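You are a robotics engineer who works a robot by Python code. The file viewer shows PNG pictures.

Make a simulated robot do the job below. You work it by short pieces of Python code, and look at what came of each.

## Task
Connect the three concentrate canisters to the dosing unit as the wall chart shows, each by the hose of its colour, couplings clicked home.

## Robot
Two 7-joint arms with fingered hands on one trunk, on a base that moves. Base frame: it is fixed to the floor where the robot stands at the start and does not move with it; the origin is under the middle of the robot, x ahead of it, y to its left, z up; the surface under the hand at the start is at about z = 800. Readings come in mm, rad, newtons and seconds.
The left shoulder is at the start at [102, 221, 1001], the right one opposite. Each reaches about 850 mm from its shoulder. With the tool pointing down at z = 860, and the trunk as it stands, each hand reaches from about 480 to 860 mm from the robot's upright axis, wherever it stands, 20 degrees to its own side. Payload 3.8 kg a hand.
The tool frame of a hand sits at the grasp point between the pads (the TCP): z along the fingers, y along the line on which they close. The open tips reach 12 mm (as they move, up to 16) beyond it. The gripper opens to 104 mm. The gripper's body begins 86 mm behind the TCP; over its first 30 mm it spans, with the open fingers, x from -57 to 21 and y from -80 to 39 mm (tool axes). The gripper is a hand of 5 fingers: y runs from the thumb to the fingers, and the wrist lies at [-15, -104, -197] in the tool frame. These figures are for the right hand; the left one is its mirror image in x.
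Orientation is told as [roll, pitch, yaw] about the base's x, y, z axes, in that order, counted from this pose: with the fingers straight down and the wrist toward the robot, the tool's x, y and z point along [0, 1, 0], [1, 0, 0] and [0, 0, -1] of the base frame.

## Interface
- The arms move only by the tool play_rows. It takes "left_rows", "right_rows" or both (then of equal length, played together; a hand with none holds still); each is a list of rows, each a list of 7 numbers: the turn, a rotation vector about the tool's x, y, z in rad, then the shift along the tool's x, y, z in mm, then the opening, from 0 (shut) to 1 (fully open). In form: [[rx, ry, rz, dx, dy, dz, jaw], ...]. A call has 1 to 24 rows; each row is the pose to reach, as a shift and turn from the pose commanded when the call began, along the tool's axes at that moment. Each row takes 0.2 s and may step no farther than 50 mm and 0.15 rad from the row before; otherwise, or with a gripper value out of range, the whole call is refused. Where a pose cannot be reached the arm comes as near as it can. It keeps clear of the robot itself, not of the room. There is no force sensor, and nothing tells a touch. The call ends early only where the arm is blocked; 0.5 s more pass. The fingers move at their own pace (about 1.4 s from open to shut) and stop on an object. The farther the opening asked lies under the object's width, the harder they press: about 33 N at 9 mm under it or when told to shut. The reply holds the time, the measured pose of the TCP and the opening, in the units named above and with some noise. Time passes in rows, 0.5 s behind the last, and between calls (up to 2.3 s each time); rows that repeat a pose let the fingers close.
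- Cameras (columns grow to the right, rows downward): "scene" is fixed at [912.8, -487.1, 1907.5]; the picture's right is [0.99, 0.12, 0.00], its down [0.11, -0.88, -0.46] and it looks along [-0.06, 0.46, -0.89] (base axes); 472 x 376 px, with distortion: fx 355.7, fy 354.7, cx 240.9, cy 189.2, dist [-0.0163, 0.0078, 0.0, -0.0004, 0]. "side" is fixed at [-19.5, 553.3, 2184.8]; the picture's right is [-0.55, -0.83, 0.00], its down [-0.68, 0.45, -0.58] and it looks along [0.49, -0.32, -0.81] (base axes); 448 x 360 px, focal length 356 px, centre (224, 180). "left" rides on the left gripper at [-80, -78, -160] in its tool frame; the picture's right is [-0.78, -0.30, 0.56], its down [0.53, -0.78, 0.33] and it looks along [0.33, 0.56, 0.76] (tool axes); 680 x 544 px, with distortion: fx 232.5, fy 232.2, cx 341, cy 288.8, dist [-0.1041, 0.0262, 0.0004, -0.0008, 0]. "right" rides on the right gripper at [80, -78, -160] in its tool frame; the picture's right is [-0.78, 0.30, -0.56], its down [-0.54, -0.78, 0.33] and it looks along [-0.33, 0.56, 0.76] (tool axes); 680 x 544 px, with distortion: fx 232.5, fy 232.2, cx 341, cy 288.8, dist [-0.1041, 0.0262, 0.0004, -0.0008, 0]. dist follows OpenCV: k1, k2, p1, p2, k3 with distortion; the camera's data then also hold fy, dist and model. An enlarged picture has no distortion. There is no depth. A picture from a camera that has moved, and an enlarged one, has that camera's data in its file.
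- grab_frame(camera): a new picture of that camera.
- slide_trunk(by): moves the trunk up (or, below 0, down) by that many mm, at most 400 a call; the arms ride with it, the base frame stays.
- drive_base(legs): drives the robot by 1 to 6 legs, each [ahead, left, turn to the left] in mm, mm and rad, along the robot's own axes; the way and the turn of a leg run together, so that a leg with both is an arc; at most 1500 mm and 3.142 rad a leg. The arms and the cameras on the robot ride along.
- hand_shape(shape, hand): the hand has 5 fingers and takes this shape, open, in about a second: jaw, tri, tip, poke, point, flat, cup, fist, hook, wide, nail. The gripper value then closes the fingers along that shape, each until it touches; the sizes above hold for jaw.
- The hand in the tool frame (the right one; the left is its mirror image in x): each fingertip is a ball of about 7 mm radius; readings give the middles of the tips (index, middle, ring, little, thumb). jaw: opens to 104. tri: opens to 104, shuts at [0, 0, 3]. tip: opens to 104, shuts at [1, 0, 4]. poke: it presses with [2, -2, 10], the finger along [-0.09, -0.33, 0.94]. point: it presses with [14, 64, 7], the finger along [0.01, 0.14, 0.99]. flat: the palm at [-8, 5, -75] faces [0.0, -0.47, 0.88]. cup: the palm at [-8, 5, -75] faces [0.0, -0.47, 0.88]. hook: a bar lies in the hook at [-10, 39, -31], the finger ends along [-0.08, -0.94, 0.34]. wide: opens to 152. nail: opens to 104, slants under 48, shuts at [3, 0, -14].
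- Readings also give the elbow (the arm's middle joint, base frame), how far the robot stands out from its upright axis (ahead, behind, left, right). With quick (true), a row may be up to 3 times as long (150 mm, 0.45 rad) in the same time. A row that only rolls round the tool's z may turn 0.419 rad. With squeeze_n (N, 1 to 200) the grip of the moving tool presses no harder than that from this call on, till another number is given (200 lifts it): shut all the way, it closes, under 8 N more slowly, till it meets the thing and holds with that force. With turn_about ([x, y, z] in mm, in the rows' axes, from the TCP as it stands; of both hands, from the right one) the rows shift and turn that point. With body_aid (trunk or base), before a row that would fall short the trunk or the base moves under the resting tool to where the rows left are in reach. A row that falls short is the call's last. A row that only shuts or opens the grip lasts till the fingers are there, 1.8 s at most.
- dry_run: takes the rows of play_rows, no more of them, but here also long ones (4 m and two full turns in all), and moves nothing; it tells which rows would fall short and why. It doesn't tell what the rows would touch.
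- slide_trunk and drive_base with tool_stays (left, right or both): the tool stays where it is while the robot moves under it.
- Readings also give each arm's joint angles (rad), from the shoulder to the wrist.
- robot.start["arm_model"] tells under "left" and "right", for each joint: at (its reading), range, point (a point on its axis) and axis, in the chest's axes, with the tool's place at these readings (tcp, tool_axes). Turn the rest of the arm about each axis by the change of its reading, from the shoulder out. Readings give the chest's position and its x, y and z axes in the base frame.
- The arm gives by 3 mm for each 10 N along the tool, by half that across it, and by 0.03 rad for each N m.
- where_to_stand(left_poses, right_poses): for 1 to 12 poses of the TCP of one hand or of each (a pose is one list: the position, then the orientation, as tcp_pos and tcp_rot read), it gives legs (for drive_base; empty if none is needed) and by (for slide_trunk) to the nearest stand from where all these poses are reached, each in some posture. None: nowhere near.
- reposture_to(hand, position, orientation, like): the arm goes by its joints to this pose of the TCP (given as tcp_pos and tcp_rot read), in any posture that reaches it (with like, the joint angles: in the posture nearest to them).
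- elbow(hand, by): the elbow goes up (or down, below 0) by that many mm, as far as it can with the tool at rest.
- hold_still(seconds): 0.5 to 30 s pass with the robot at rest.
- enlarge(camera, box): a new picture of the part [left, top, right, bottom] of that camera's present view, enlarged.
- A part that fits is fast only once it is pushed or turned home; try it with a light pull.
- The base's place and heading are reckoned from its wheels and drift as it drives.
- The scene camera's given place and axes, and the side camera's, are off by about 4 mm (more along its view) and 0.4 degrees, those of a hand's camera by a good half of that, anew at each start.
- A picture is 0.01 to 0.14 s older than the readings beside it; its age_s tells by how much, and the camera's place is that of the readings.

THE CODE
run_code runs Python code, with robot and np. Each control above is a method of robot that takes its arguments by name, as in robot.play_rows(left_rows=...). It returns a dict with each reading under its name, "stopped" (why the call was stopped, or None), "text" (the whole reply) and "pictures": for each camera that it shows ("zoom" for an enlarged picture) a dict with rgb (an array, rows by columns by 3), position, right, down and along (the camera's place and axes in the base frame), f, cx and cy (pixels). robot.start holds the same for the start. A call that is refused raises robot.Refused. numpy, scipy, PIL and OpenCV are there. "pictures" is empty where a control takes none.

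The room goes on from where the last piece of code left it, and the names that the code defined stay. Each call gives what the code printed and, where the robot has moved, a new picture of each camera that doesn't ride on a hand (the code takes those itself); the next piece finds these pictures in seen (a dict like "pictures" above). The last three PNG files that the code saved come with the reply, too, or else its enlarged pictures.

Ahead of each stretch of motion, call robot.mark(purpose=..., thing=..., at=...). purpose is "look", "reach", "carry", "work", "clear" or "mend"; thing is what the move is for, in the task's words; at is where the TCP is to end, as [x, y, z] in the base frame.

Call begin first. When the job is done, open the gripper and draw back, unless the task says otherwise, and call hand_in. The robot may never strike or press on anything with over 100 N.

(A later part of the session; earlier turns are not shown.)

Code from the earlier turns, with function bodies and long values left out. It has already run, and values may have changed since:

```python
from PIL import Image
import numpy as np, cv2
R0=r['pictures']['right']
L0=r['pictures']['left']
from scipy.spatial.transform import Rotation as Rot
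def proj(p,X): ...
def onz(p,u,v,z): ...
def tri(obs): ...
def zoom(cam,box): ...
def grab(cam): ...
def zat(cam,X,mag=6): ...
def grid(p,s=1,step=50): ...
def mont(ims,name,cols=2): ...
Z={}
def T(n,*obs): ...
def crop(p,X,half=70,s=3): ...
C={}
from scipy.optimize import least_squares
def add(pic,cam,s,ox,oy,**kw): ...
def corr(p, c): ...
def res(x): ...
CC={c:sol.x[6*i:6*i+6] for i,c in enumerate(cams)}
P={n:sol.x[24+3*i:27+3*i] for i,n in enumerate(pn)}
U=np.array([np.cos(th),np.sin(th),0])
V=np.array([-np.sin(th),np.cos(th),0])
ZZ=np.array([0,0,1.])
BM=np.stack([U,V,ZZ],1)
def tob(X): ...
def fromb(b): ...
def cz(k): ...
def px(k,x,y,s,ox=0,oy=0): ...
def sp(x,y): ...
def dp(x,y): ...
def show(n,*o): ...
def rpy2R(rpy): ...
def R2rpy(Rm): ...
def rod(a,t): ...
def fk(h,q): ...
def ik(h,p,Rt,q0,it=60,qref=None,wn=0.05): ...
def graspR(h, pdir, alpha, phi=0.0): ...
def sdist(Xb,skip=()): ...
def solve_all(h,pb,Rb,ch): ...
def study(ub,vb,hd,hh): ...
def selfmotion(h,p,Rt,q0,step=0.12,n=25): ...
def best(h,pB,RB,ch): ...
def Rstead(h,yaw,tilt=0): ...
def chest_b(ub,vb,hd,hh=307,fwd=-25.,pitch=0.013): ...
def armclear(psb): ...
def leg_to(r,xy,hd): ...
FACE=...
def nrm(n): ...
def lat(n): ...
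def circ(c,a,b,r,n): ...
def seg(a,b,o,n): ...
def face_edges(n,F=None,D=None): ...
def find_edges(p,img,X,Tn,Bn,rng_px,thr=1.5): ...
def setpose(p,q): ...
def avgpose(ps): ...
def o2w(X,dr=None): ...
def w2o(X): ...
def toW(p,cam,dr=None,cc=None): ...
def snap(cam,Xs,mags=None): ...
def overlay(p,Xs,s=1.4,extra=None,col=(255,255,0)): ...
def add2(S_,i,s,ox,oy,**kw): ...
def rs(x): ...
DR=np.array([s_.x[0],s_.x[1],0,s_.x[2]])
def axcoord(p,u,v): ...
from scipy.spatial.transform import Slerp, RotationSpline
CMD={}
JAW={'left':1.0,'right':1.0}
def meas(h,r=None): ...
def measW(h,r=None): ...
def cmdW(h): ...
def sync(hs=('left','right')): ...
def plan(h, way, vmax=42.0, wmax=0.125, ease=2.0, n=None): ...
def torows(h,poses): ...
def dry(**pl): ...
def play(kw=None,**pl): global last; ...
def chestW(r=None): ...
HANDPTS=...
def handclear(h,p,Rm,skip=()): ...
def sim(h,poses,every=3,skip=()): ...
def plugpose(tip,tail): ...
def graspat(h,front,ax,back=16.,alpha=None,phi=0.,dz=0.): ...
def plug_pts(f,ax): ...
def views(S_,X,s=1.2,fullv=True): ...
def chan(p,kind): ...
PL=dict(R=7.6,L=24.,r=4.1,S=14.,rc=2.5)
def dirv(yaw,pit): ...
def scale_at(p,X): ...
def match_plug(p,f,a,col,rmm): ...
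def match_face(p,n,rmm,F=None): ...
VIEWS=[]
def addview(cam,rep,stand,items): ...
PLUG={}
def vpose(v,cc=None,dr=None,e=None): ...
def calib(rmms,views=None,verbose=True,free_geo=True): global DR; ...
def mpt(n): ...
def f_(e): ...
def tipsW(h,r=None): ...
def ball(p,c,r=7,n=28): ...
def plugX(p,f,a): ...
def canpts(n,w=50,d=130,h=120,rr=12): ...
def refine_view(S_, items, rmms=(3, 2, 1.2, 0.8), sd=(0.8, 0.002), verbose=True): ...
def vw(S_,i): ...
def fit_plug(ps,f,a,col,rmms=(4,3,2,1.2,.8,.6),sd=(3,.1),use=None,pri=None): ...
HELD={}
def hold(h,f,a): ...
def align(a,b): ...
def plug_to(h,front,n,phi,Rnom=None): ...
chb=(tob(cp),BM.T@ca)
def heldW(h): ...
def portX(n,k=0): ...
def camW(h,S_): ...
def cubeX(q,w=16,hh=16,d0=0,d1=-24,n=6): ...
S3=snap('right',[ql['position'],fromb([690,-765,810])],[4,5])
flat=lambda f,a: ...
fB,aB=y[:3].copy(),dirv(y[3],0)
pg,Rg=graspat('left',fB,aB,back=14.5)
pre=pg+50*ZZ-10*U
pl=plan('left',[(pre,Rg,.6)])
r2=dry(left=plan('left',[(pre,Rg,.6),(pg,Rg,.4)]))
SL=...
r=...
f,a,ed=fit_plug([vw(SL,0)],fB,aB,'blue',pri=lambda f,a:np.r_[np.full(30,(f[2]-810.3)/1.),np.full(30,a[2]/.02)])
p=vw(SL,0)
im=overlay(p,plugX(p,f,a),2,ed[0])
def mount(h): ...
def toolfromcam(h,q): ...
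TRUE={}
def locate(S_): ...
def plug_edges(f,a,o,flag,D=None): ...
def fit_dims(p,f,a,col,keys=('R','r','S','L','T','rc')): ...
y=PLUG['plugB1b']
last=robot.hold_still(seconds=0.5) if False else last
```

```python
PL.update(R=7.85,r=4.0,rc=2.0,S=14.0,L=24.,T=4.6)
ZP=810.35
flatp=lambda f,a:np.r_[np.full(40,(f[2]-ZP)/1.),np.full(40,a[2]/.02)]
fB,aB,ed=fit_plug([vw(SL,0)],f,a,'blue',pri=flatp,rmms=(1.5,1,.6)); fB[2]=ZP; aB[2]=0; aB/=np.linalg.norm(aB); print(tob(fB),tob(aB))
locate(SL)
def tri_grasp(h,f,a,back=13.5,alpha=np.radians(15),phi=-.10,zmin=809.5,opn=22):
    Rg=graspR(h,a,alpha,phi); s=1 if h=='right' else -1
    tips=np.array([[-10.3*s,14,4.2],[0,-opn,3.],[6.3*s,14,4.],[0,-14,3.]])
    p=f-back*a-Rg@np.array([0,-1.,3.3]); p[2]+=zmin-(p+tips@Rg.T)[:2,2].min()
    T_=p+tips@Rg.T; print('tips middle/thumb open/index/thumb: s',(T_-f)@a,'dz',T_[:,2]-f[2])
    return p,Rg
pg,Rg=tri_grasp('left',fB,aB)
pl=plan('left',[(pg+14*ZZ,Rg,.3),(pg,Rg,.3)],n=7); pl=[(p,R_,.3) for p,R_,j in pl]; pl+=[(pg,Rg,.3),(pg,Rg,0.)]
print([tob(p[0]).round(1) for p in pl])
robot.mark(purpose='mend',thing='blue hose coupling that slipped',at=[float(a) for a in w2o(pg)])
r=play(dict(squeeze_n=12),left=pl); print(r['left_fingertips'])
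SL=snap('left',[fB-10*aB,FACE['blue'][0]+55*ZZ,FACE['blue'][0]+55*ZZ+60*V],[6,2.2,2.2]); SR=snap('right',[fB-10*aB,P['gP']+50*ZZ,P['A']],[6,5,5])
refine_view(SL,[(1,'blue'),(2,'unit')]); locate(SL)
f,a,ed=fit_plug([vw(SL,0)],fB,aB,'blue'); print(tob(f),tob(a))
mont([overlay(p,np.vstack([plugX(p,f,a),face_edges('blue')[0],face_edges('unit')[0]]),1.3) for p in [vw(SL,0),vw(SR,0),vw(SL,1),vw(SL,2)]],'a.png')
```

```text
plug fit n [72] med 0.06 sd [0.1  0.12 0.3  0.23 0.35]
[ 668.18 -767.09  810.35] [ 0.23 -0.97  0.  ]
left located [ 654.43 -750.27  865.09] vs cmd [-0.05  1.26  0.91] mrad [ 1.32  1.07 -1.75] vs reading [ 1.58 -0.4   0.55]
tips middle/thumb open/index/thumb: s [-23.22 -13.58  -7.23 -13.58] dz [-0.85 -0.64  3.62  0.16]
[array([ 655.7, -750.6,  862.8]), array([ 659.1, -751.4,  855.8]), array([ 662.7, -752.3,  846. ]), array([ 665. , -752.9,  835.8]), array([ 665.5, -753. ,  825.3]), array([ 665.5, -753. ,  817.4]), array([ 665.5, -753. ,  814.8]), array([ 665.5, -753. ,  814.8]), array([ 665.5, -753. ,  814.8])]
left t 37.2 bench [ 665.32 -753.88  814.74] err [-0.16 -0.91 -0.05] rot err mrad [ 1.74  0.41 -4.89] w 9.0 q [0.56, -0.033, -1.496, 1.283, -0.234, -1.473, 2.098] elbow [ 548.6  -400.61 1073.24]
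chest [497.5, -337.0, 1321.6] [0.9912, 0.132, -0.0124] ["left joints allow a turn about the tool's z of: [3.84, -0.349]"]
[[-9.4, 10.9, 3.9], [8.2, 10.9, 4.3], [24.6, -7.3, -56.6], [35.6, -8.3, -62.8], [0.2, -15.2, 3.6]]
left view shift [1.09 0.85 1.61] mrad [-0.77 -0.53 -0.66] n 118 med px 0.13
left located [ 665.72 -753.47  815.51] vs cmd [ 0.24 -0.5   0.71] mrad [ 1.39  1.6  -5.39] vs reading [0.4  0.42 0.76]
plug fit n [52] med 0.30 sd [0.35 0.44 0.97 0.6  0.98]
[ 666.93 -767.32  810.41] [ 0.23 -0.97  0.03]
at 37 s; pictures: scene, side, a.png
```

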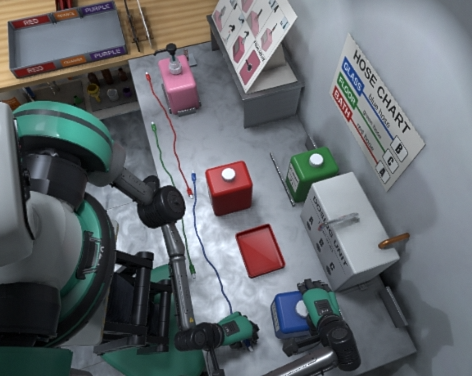

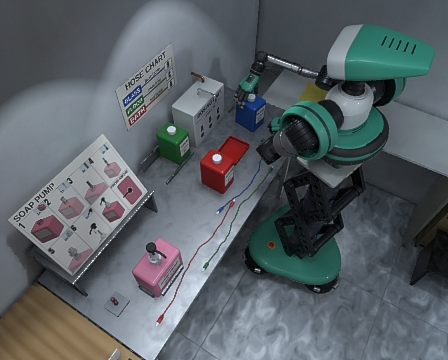

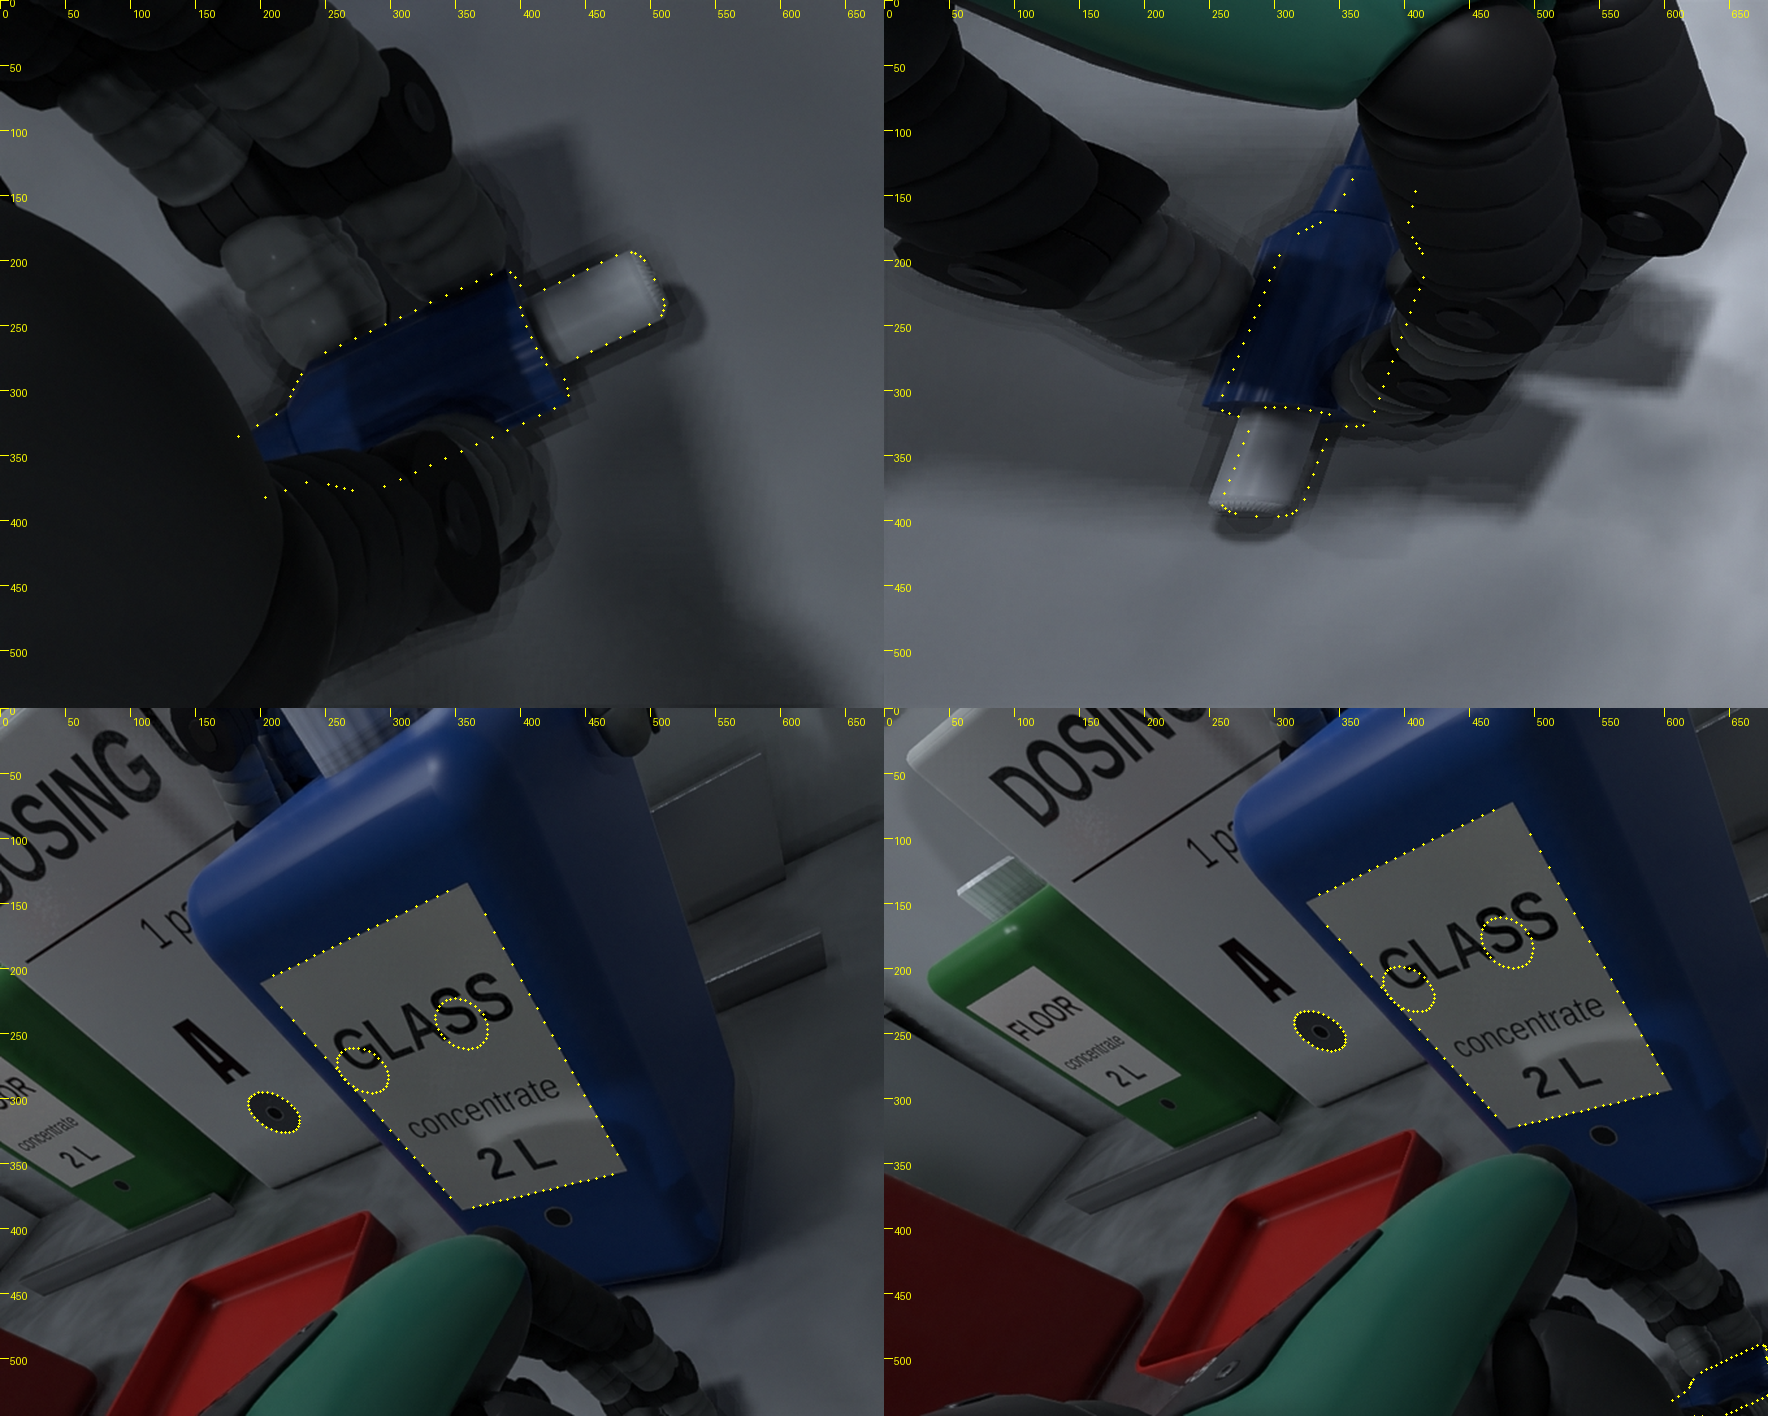

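```python
def hold(h,f,a):
    p,Rm=TRUE[h]; HELD[h]=(Rm.T@(f-p),Rm.T@a); ft,at=HELD[h]; c=ft-at*(ft[0]/at[0])
    print('held: front',ft,'axis',at.round(3),'alpha %.1f'%np.degrees(np.arcsin(at[2])),'axis at x=0',c[1:])
hold('left',f,a)
def handpts(h,p,Rm):
    s=np.array([1 if h=='right' else -1,1,1]); return np.array([p+Rm@(s*np.array(a)) for a,_ in HANDPTS]),np.array([r for _,r in HANDPTS])
HANDPTS=[((8.5,12,4),7),((-8.5,12,4),7),((0,-15,3),7.5),((8,28,-22),10),((-9,28,-22),10),((0,-28,-22),11),((-28,14,-26),9),((-44,8,-36),9),((3,20,-62),20),((-38,18,-68),20),((0,-35,-60),20),((-15,-10,-85),36),((-15,-45,-118),34),((83.6,-84,-168.5),17),((50,-80,-165),8)]
def mutual(pl_,pr_):
    A_,ra=handpts('left',*pl_); B_,rb=handpts('right',*pr_); d=np.linalg.norm(A_[:,None]-B_[None],axis=2)-ra[:,None]-rb[None]; return round(d.min()),np.unravel_index(d.argmin(),d.shape)
for phi in(.5,.65,.8):
    p,Rm=plug_to('left',FACE['blue'][0]+3*nrm('blue'),nrm('blue'),phi); b=best('left',tob(p),BM.T@Rm,chb); print(phi,None if b is None else (round(b[0],2),b[1]),mutual((p,Rm),measW('right')))
PHI=.7
pp,Rp=plug_to('left',FACE['blue'][0]-26*nrm('blue'),nrm('blue'),PHI)
p0,Rc=cmdW('left'); sl=Slerp([0,1],Rot.from_matrix([Rc,Rp]))
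mid=(fromb([680,-742,852]),sl(.45).as_matrix(),0)
pl=plan('left',[(p0+22*ZZ,sl(.04).as_matrix(),0),mid]); 
r=dry(left=plan('left',[(p0+22*ZZ,sl(.04).as_matrix(),0),mid,(pp,Rp,0),(pp+33*nrm('blue'),Rp,0)]))
def heldW(h,S_=None):
    p,Rm=measW(h) if S_ is None else TRUE[h]; return p+Rm@HELD[h][0],Rm@HELD[h][1]
if 'every row' in r['text']:
    robot.mark(purpose='carry',thing='blue hose coupling to the blue canister',at=[float(a) for a in w2o(pp)])
    r=play(left=pl); print(r['left_fingertips'])
    f,a=heldW('left')
    SL=snap('left',[f-8*a,FACE['blue'][0]+55*ZZ],[6,2]); SR=snap('right',[f-8*a],[6])
    refine_view(SL,[(1,'blue')]); locate(SL); f,a=heldW('left',SL)
    f1,a1,ed=fit_plug([vw(SL,0)],f,a,'blue'); hold('left',f1,a1)
    mont([overlay(p,np.vstack([plugX(p,f,a),face_edges('blue')[0]]),1.3) for p in [vw(SL,0),vw(SR,0)]],'a.png')
```

```text
held: front [-12.05  -2.47   8.26] axis [-0.97  0.    0.23] alpha 13.1 axis at x=0 [-2.5   5.44]
0.5 (np.float64(1.05), array([ 0.51, -0.09, -0.89,  1.26,  0.09, -1.67,  2.67])) (19, (np.int64(13), np.int64(11)))
0.65 (np.float64(1.16), array([ 0.4 , -0.05, -0.77,  1.37,  0.08, -1.58,  2.6 ])) (29, (np.int64(13), np.int64(8)))
0.8 (np.float64(1.27), array([ 0.37,  0.04, -0.77,  1.45,  0.22, -1.45,  2.62])) (43, (np.int64(13), np.int64(8)))
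dry: [14] every row is in reach
left fingertips at the last pose, as now bent (base frame): [[984.0, -327.0, 845.0], [969.0, -333.0, 842.0], [934.0, -320.0, 896.0], [922.0, -322.0, 899.0], [981.0, -349.0, 861.0]]
left t 39.1 bench [ 678.92 -743.33  850.14] err [-1.08 -1.33 -1.86] rot err mrad [4.42 2.37 2.26] w 0.0 q [0.469, -0.017, -1.185, 1.417, -0.089, -1.6, 2.337] elbow [ 534.69 -391.62 1064.84]
chest [497.5, -337.1, 1321.7] [0.9912, 0.1321, -0.0125] ["left joints allow a turn about the tool's z of: [6.283, -0.524]"]
[[-8.9, 2.6, 2.9], [7.6, 2.2, 2.9], [25.1, -7.0, -59.8], [35.8, -7.7, -65.7], [0.5, -3.4, 2.1]]
left view shift [ 0.6  -0.09  0.71] mrad [-0.13  0.49 -0.34] n 80 med px 0.11
left located [ 679.95 -742.18  851.42] vs cmd [-0.05 -0.18 -0.58] mrad [4.55 3.87 0.57] vs reading [1.02 1.15 1.27]
plug fit n [0] med 0.00 sd [3.   3.   3.   5.75 5.75]
held: front [-12.05  -2.47   8.26] axis [-0.97  0.    0.23] alpha 13.1 axis at x=0 [-2.5   5.44]
at 39 s; pictures: scene, side, a.png
```

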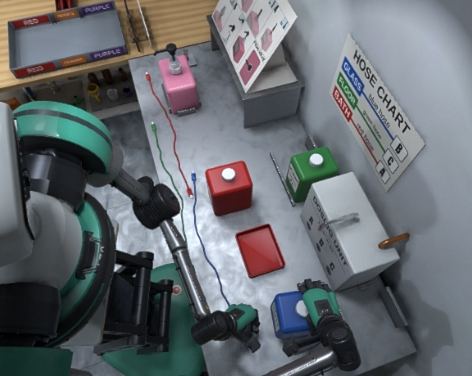

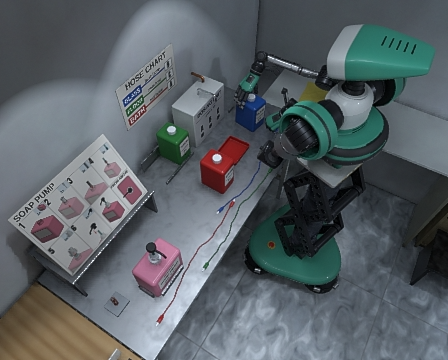

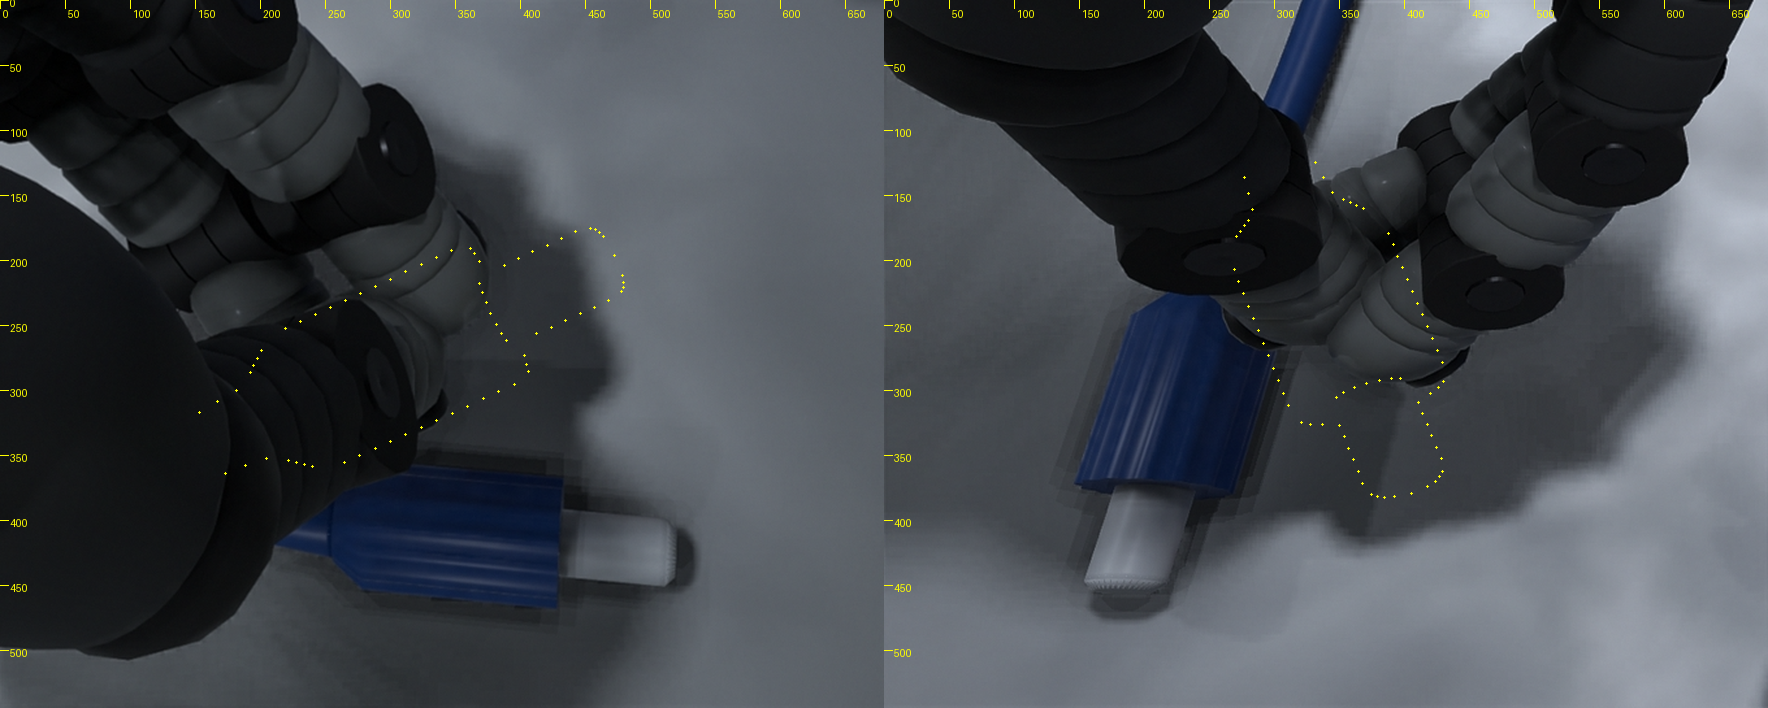

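```python
p=vw(SL,0); tp=onz(p,672/1.3,552/1.3,ZP); fr=onz(p,440/1.3,530/1.3,ZP); a=(tp-fr)/np.linalg.norm(tp-fr)
f,a,ed=fit_plug([p],tp-14*a,a,'blue',pri=flatp); print('was',tob(fB),tob(aB),'now',tob(f),tob(a),'moved along/across',(f-fB)@aB,(f-fB)@np.cross(ZZ,aB))
fB,aB=f.copy(),a.copy(); fB[2]=ZP; aB[2]=0; aB/=np.linalg.norm(aB)
t_=tipsW('left'); SS=snap('scene',[t_[0],fromb([660,-500,810]),fromb([660,-200,810])],[6,2.5,4])
ims=[overlay(q,np.vstack([ball(q,t_[i],7,20) for i in(0,1,4)]),s) for q,s in[(vw(SL,0),1.3),(vw(SR,0),1.3),(vw(SS,0),1.85)]]+[grid(vw(SS,1),1.85)]
mont(ims,'a.png')
print(robot.start['text'][:0]); print([m for m in dir(robot) if not m.startswith('_')])
```

```text
plug fit n [63] med 0.05 sd [0.06 0.06 0.3  0.21 0.35]
was [ 668.18 -767.09  810.35] [ 0.23 -0.97  0.  ] now [ 666.09 -767.97  810.32] [ 0.27 -0.96 -0.  ] moved along/across 0.3664899922147271 -2.2398221558965705

['Refused', 'start']
at 39 s; pictures: a.png
```

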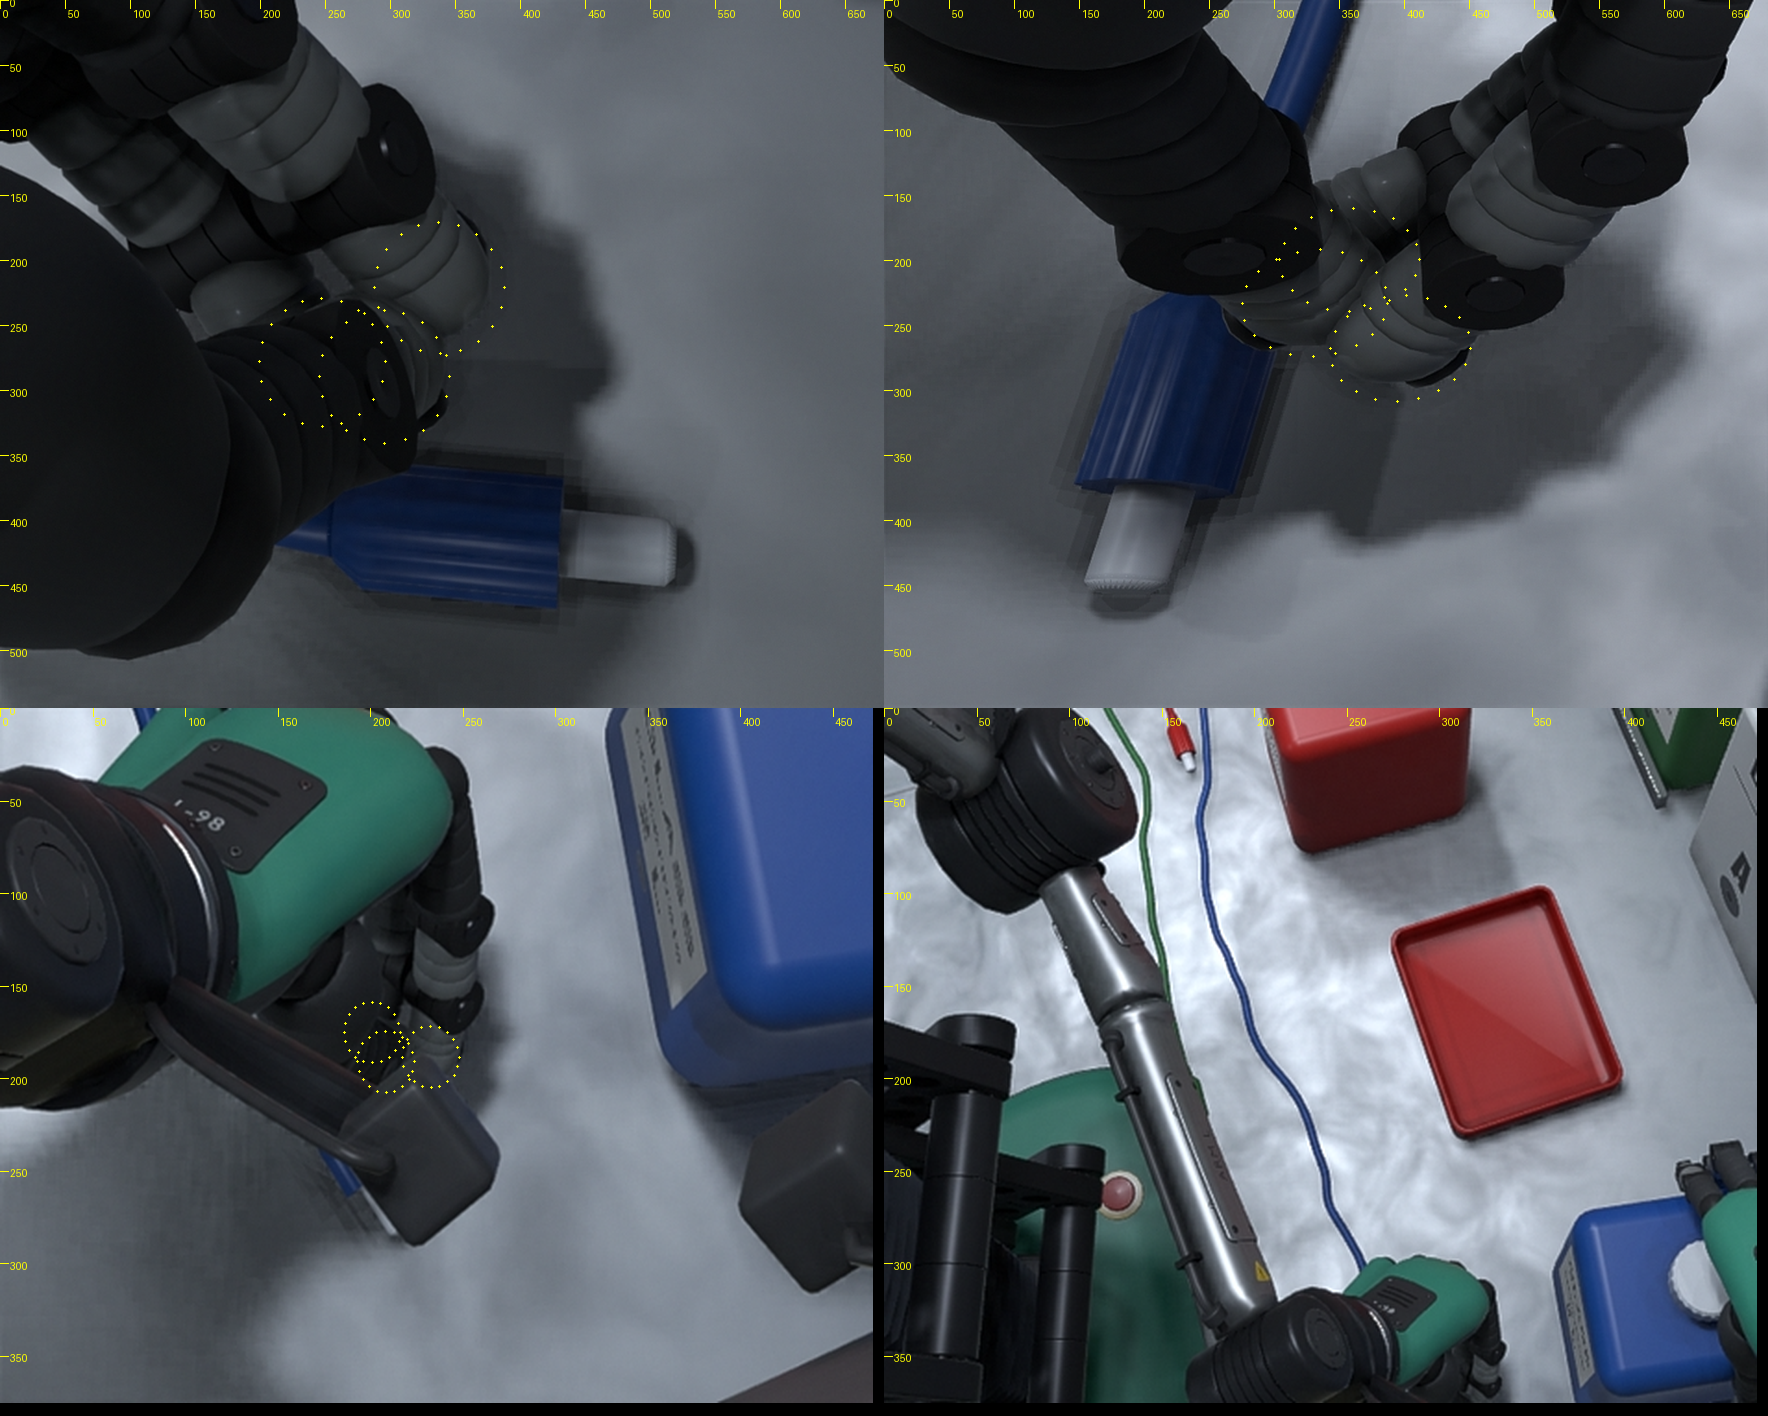

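```python
ALPHA=np.radians(24)
def tip_grasp(h,f,a,back=14.,alpha=None,zc=807.,phi=-0.02):
    Rg=graspR(h,a,ALPHA if alpha is None else alpha,phi); p=f-back*a-Rg@np.array([0,-1.5,3.5]); p[2]+=zc-f[2]; return p,Rg
pg,Rg=tip_grasp('left',fB,aB)
pre=pg+34*ZZ-6*U
pl=plan('left',[(pre,Rg,.6)]); r=dry(left=plan('left',[(pre,Rg,.6),(pg,Rg,.3)]))
robot.mark(purpose='mend',thing='blue hose coupling that slipped',at=[float(a) for a in w2o(pg)])
play(left=pl); last=robot.hand_shape(shape='tip',hand='left'); JAW['left']=1.; print(last['left_fingertips'])
pl=plan('left',[(pg+12*ZZ,Rg,.3),(pg,Rg,.3)],n=7); pl=[(p,R_,.3) for p,R_,j in pl]
r=play(left=pl); print(r['left_fingertips'])
SL=snap('left',[fB-10*aB,FACE['blue'][0]+55*ZZ,FACE['blue'][0]+55*ZZ+60*V],[6,2.2,2.2]); SR=snap('right',[fB-10*aB],[5])
cm=cmdW('left'); refine_view(SL,[(1,'blue'),(2,'unit'),(2,'green')]); locate(SL)
f,a,ed=fit_plug([vw(SL,0)],fB,aB,'blue'); print(tob(f),tob(a))
def tipsT(h): p,Rm=TRUE[h]; return p+np.array(last[h+'_fingertips'])@Rm.T
t_=tipsT('left'); print(tob(t_[[0,4]]))
mont([overlay(q,np.vstack([ball(q,t_[i],7,20) for i in(0,4)]+[plugX(q,fB,aB)]),1.4) for q in[vw(SL,0),vw(SR,0)]],'a.png')
```

```text
dry: [7] every row is in reach
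left fingertips at the last pose, as now bent (base frame): [[925.0, -408.0, 811.0], [914.0, -396.0, 803.0], [880.0, -372.0, 854.0], [872.0, -364.0, 855.0], [915.0, -405.0, 808.0]]
left t 40.8 bench [ 658.22 -754.23  843.94] err [ 0.91 -1.5  -0.28] rot err mrad [-0.12 -0.03  2.68] w 53.7 q [0.518, 0.077, -1.445, 1.492, -0.262, -1.452, 2.18] elbow [ 551.11 -368.81 1062.34]
chest [497.6, -337.0, 1321.2] [0.9912, 0.1321, -0.0126] ["left joints allow a turn about the tool's z of: [6.283, -0.698]"]
[[-1.6, 59.0, 1.8], [8.5, -2.9, -41.7], [25.0, -8.0, -56.4], [36.2, -7.6, -61.3], [0.6, -59.6, 2.1]]
left t 43.7 bench [ 661.61 -753.81  812.34] err [-1.7  -1.09  2.12] rot err mrad [-6.55  4.39  1.6 ] w 32.1 q [0.497, 0.054, -1.447, 1.377, -0.286, -1.358, 2.215] elbow [ 542.21 -368.76 1061.84]
chest [495.5, -337.0, 1320.3] [0.9912, 0.132, -0.0122] ["left joints allow a turn about the tool's z of: [6.283, -0.698]"]
[[0.0, 21.9, 4.4], [8.6, -3.9, -47.5], [24.3, -6.9, -54.7], [36.3, -8.1, -60.3], [-1.1, -25.3, 2.5]]
left view shift [0.19 0.3  1.02] mrad [-1.02  0.08 -1.6 ] n 195 med px 0.18
left located [ 662.48 -753.86  813.33] vs cmd [-0.83 -1.13  3.11] mrad [-7.62  2.9   1.36] vs reading [ 0.88 -0.04  0.99]
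plug fit n [71] med 0.22 sd [0.24 0.25 0.77 0.47 1.04]
[ 666.16 -768.45  810.01] [ 0.28 -0.96 -0.01]
[[ 684.11 -749.65  809.66]
 [ 638.71 -762.67  811.13]]
at 44 s; pictures: scene, side, a.png
```

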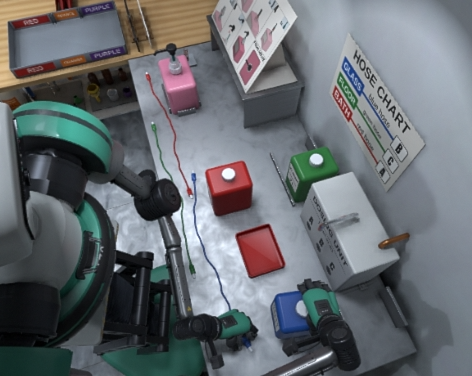

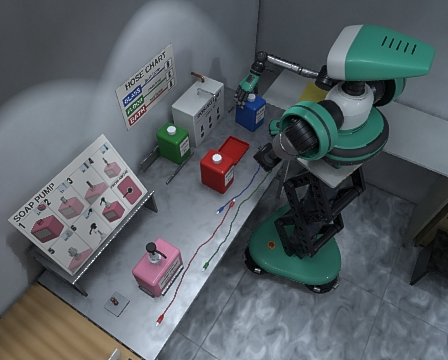

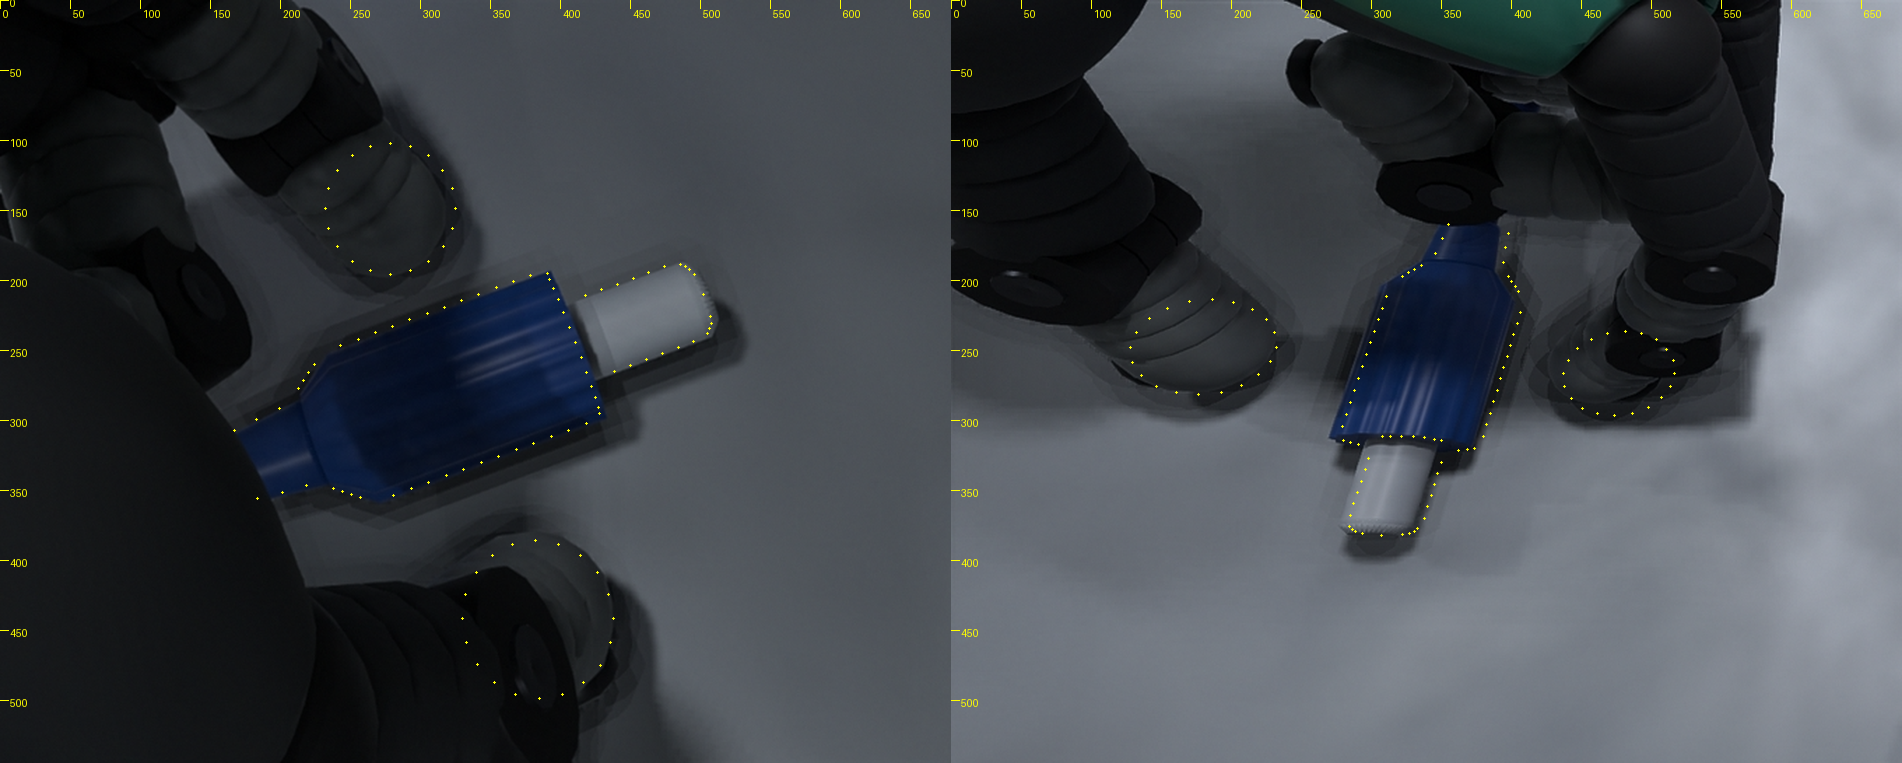

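```python
p0,Rc=cmdW('left')
robot.mark(purpose='mend',thing='blue hose coupling that slipped',at=[float(a) for a in w2o(p0)])
r=play(dict(squeeze_n=4),left=[(p0+2.7*ZZ,Rc,.3),(p0+2.7*ZZ,Rc,0.)]); print(r['left_fingertips'])
def look_hold(faces,col='blue',other=None,f=None,a=None,h='left',name='a.png'):
    global SH,SO
    if f is None: f,a=heldW(h)
    SH=snap(h,[f-8*a]+[X for X,m,n in faces],[6]+[m for X,m,n in faces])
    refine_view(SH,[(i+1,k) for i,(X,m,n) in enumerate(faces) for k in n.split()]); locate(SH)
    if h in HELD and f is None: f,a=heldW(h,SH)
    f1,a1,ed=fit_plug([vw(SH,0)],f,a,col); print('plug',tob(f1),tob(a1).round(3)); hold(h,f1,a1)
    t_=tipsT(h); ims=[overlay(vw(SH,0),np.vstack([plugX(vw(SH,0),f1,a1)]+[portX(n) for n in('red','green','blue')]+[portX('unit',k) for k in(-1,0,1)]),1.4)]
    if other: SO=snap(other,[f-8*a],[6]); q=vw(SO,0); ims.append(overlay(q,plugX(q,f1,a1),952/q['rgb'].shape[1]))
    mont(ims,name); return f1,a1
FB=[(FACE['blue'][0]+55*ZZ,2.2,'blue'),(FACE['blue'][0]+55*ZZ+60*V,2.2,'green')]
f,a=look_hold(FB,other='right',f=fB,a=aB); print(tob(tipsT('left')[[0,4]]))
```

```text
left t 45.6 bench [ 662.77 -753.91  812.74] err [ 0.29 -0.06 -3.29] rot err mrad [ 5.31 -2.5   3.29] w 12.3 q [0.499, 0.052, -1.445, 1.375, -0.288, -1.361, 2.213] elbow [ 542.21 -368.76 1061.84]
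chest [495.9, -337.1, 1320.2] [0.9912, 0.132, -0.0125] ["left joints allow a turn about the tool's z of: [6.283, -0.698]"]
[[-1.1, 13.1, 4.2], [8.9, -4.3, -52.1], [23.4, -7.2, -60.4], [35.8, -7.0, -65.9], [-1.1, -14.1, 3.1]]
left view shift [0.46 0.38 0.9 ] mrad [-0.9   1.36 -1.19] n 133 med px 0.11
left located [ 663.84 -753.14  813.32] vs cmd [ 1.36  0.71 -2.71] mrad [ 5.3 -2.1  2.1] vs reading [1.07 0.77 0.58]
plug fit n [58] med 0.34 sd [0.35 0.28 0.94 0.56 1.08]
plug [ 666.9  -768.06  809.91] [ 0.27 -0.96 -0.01]
held: front [-12.48  -1.2    9.3 ] axis [-0.91 -0.01  0.41] alpha 24.5 axis at x=0 [-1.13  3.62]
[[ 677.25 -752.17  810.18]
 [ 650.94 -759.17  810.68]]
at 46 s; pictures: scene, side, a.png
```

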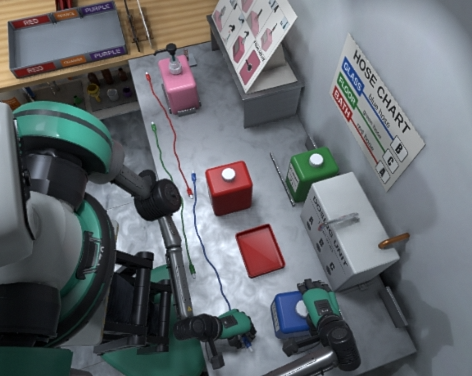

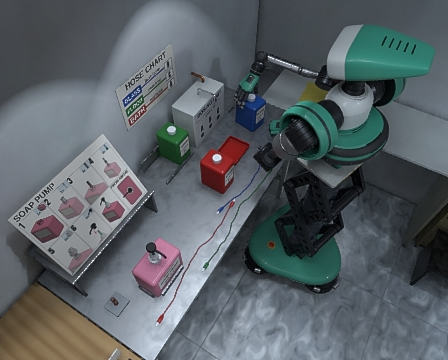

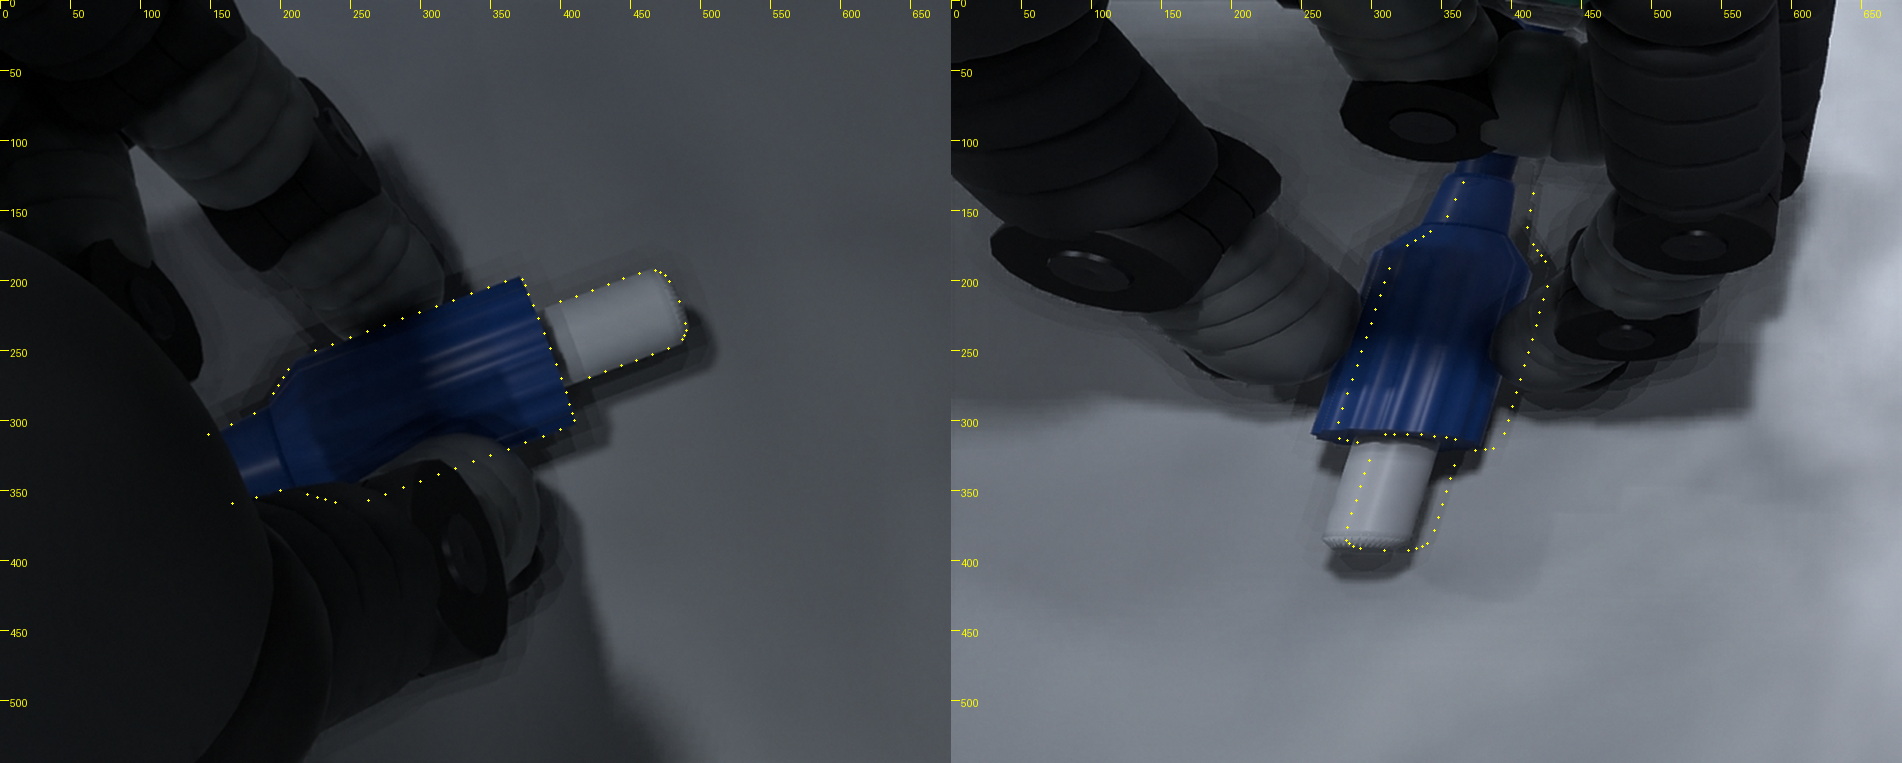

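```python
p0,Rc=cmdW('left')
robot.mark(purpose='carry',thing='blue hose coupling to the blue canister',at=[float(a) for a in w2o(pp)])
r=play(left=[(p0+d*ZZ,Rc,0.) for d in(5,13,20)]); print(r['left_fingertips'])
f,a=look_hold(FB,other='right'); print(tob(tipsT('left')[[0,4]]))
```

```text
left t 46.7 bench [ 664.05 -751.86  833.24] err [ 0.21  1.28 -0.08] rot err mrad [ 0.28 -1.36  1.19] w 10.1 q [0.52, 0.075, -1.445, 1.454, -0.262, -1.419, 2.19] elbow [ 551.38 -367.28 1064.94]
chest [496.8, -336.9, 1320.4] [0.9912, 0.132, -0.0127] ["left joints allow a turn about the tool's z of: [6.283, -0.698]"]
[[-1.1, 12.7, 4.8], [9.3, -3.8, -52.7], [25.4, -5.6, -60.8], [35.8, -7.0, -65.9], [-0.5, -14.2, 2.9]]
left view shift [0.63 0.46 0.32] mrad [-0.72  0.67 -0.  ] n 134 med px 0.13
left located [ 663.85 -752.13  833.71] vs cmd [0.01 1.01 0.39] mrad [ 0.53 -2.04  0.39] vs reading [-0.21 -0.27  0.47]
plug fit n [50] med 0.32 sd [0.46 0.34 1.19 0.5  0.98]
plug [ 666.78 -767.01  828.9 ] [ 0.21 -0.98  0.03]
held: front [-11.84  -1.35  10.55] axis [-0.92 -0.06  0.38] alpha 22.3 axis at x=0 [-0.55  5.67]
[[ 676.95 -751.49  830.05]
 [ 650.69 -757.58  830.98]]
at 47 s; pictures: scene, side, a.png
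```

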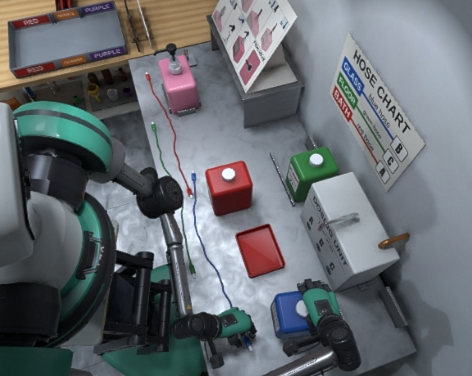

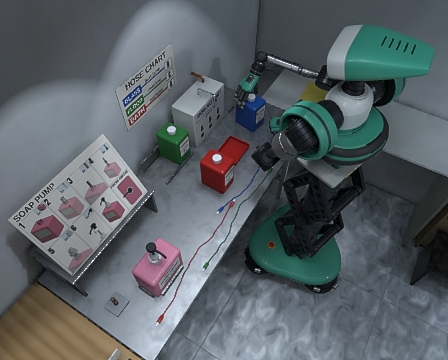

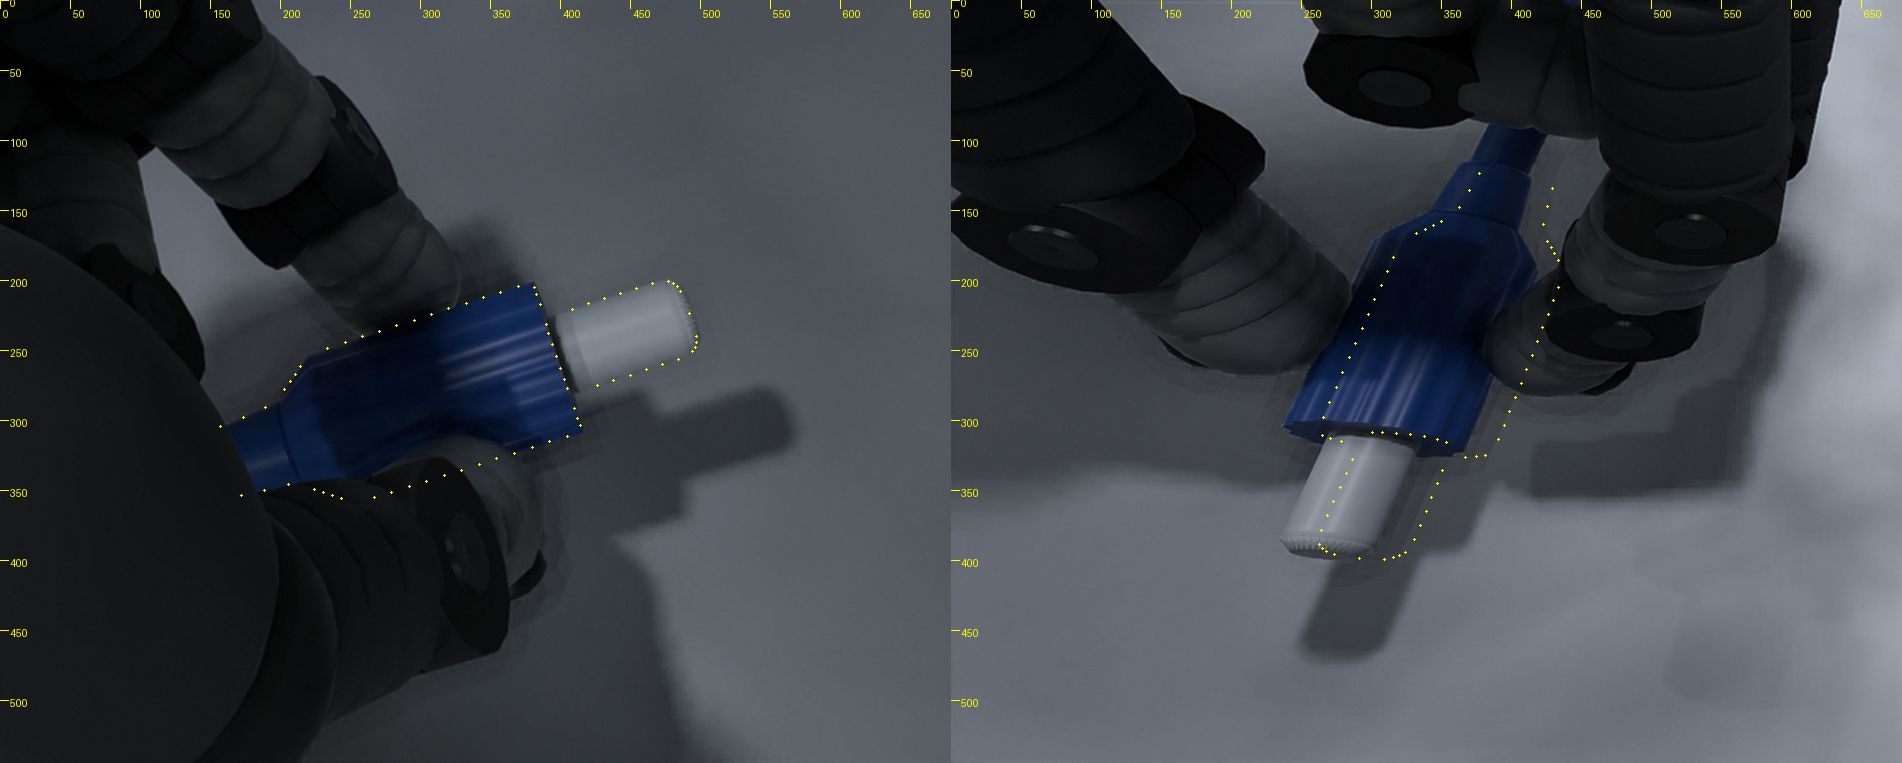

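```python
RFIX=vpose(VIEWS[-1])
def snap_fixed(cam,base,Xs,mags,items,sd=(.5,.001)):
    S_=snap(cam,Xs,mags)
    # express the known pose as a 'reported' pose so that refine_view starts from it
    q=toW(dict(S_['rep']),cam); M0=np.stack([q['right'],q['down'],q['along']],1); M1=np.stack([base['right'],base['down'],base['along']],1)
    t,M=None,None
    Rz=rod(ZZ,-DR[3]) if cam in('left','right') else np.eye(3)
    Mn=Rz@M1@Rot.from_rotvec(CC[cam][3:]).as_matrix().T; pn_=(w2o(base['position']) if cam in('left','right') else base['position'])-Mn@CC[cam][:3]
    S_['rep']=dict(position=pn_,right=Mn[:,0],down=Mn[:,1],along=Mn[:,2]); refine_view(S_,items,sd=sd); return S_
SO=snap_fixed('right',RFIX,[f-8*a,P['gP']+50*ZZ,P['A']],[6,5,5],[(1,'green'),(2,'unit')])
f2,a2,ed=fit_plug([vw(SH,0),vw(SO,0)],f,a,'blue'); print(tob(f2),tob(a2).round(3)); hold('left',f2,a2)
mont([overlay(p,plugX(p,f2,a2),1.4,e) for p,e in zip([vw(SH,0),vw(SO,0)],ed)],'a.png')
```

```text
right view shift [-0.14 -0.09 -0.13] mrad [-0.07 -0.59  4.49] n 108 med px 0.19
plug fit n [51, 53] med 0.59 sd [0.05 0.06 0.12 0.16 0.42]
[ 666.14 -767.16  830.3 ] [ 0.2  -0.98  0.05]
held: front [-12.39  -1.98   9.25] axis [-0.93 -0.07  0.36] alpha 20.9 axis at x=0 [-1.    4.51]
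at 47 s; pictures: a.png
```

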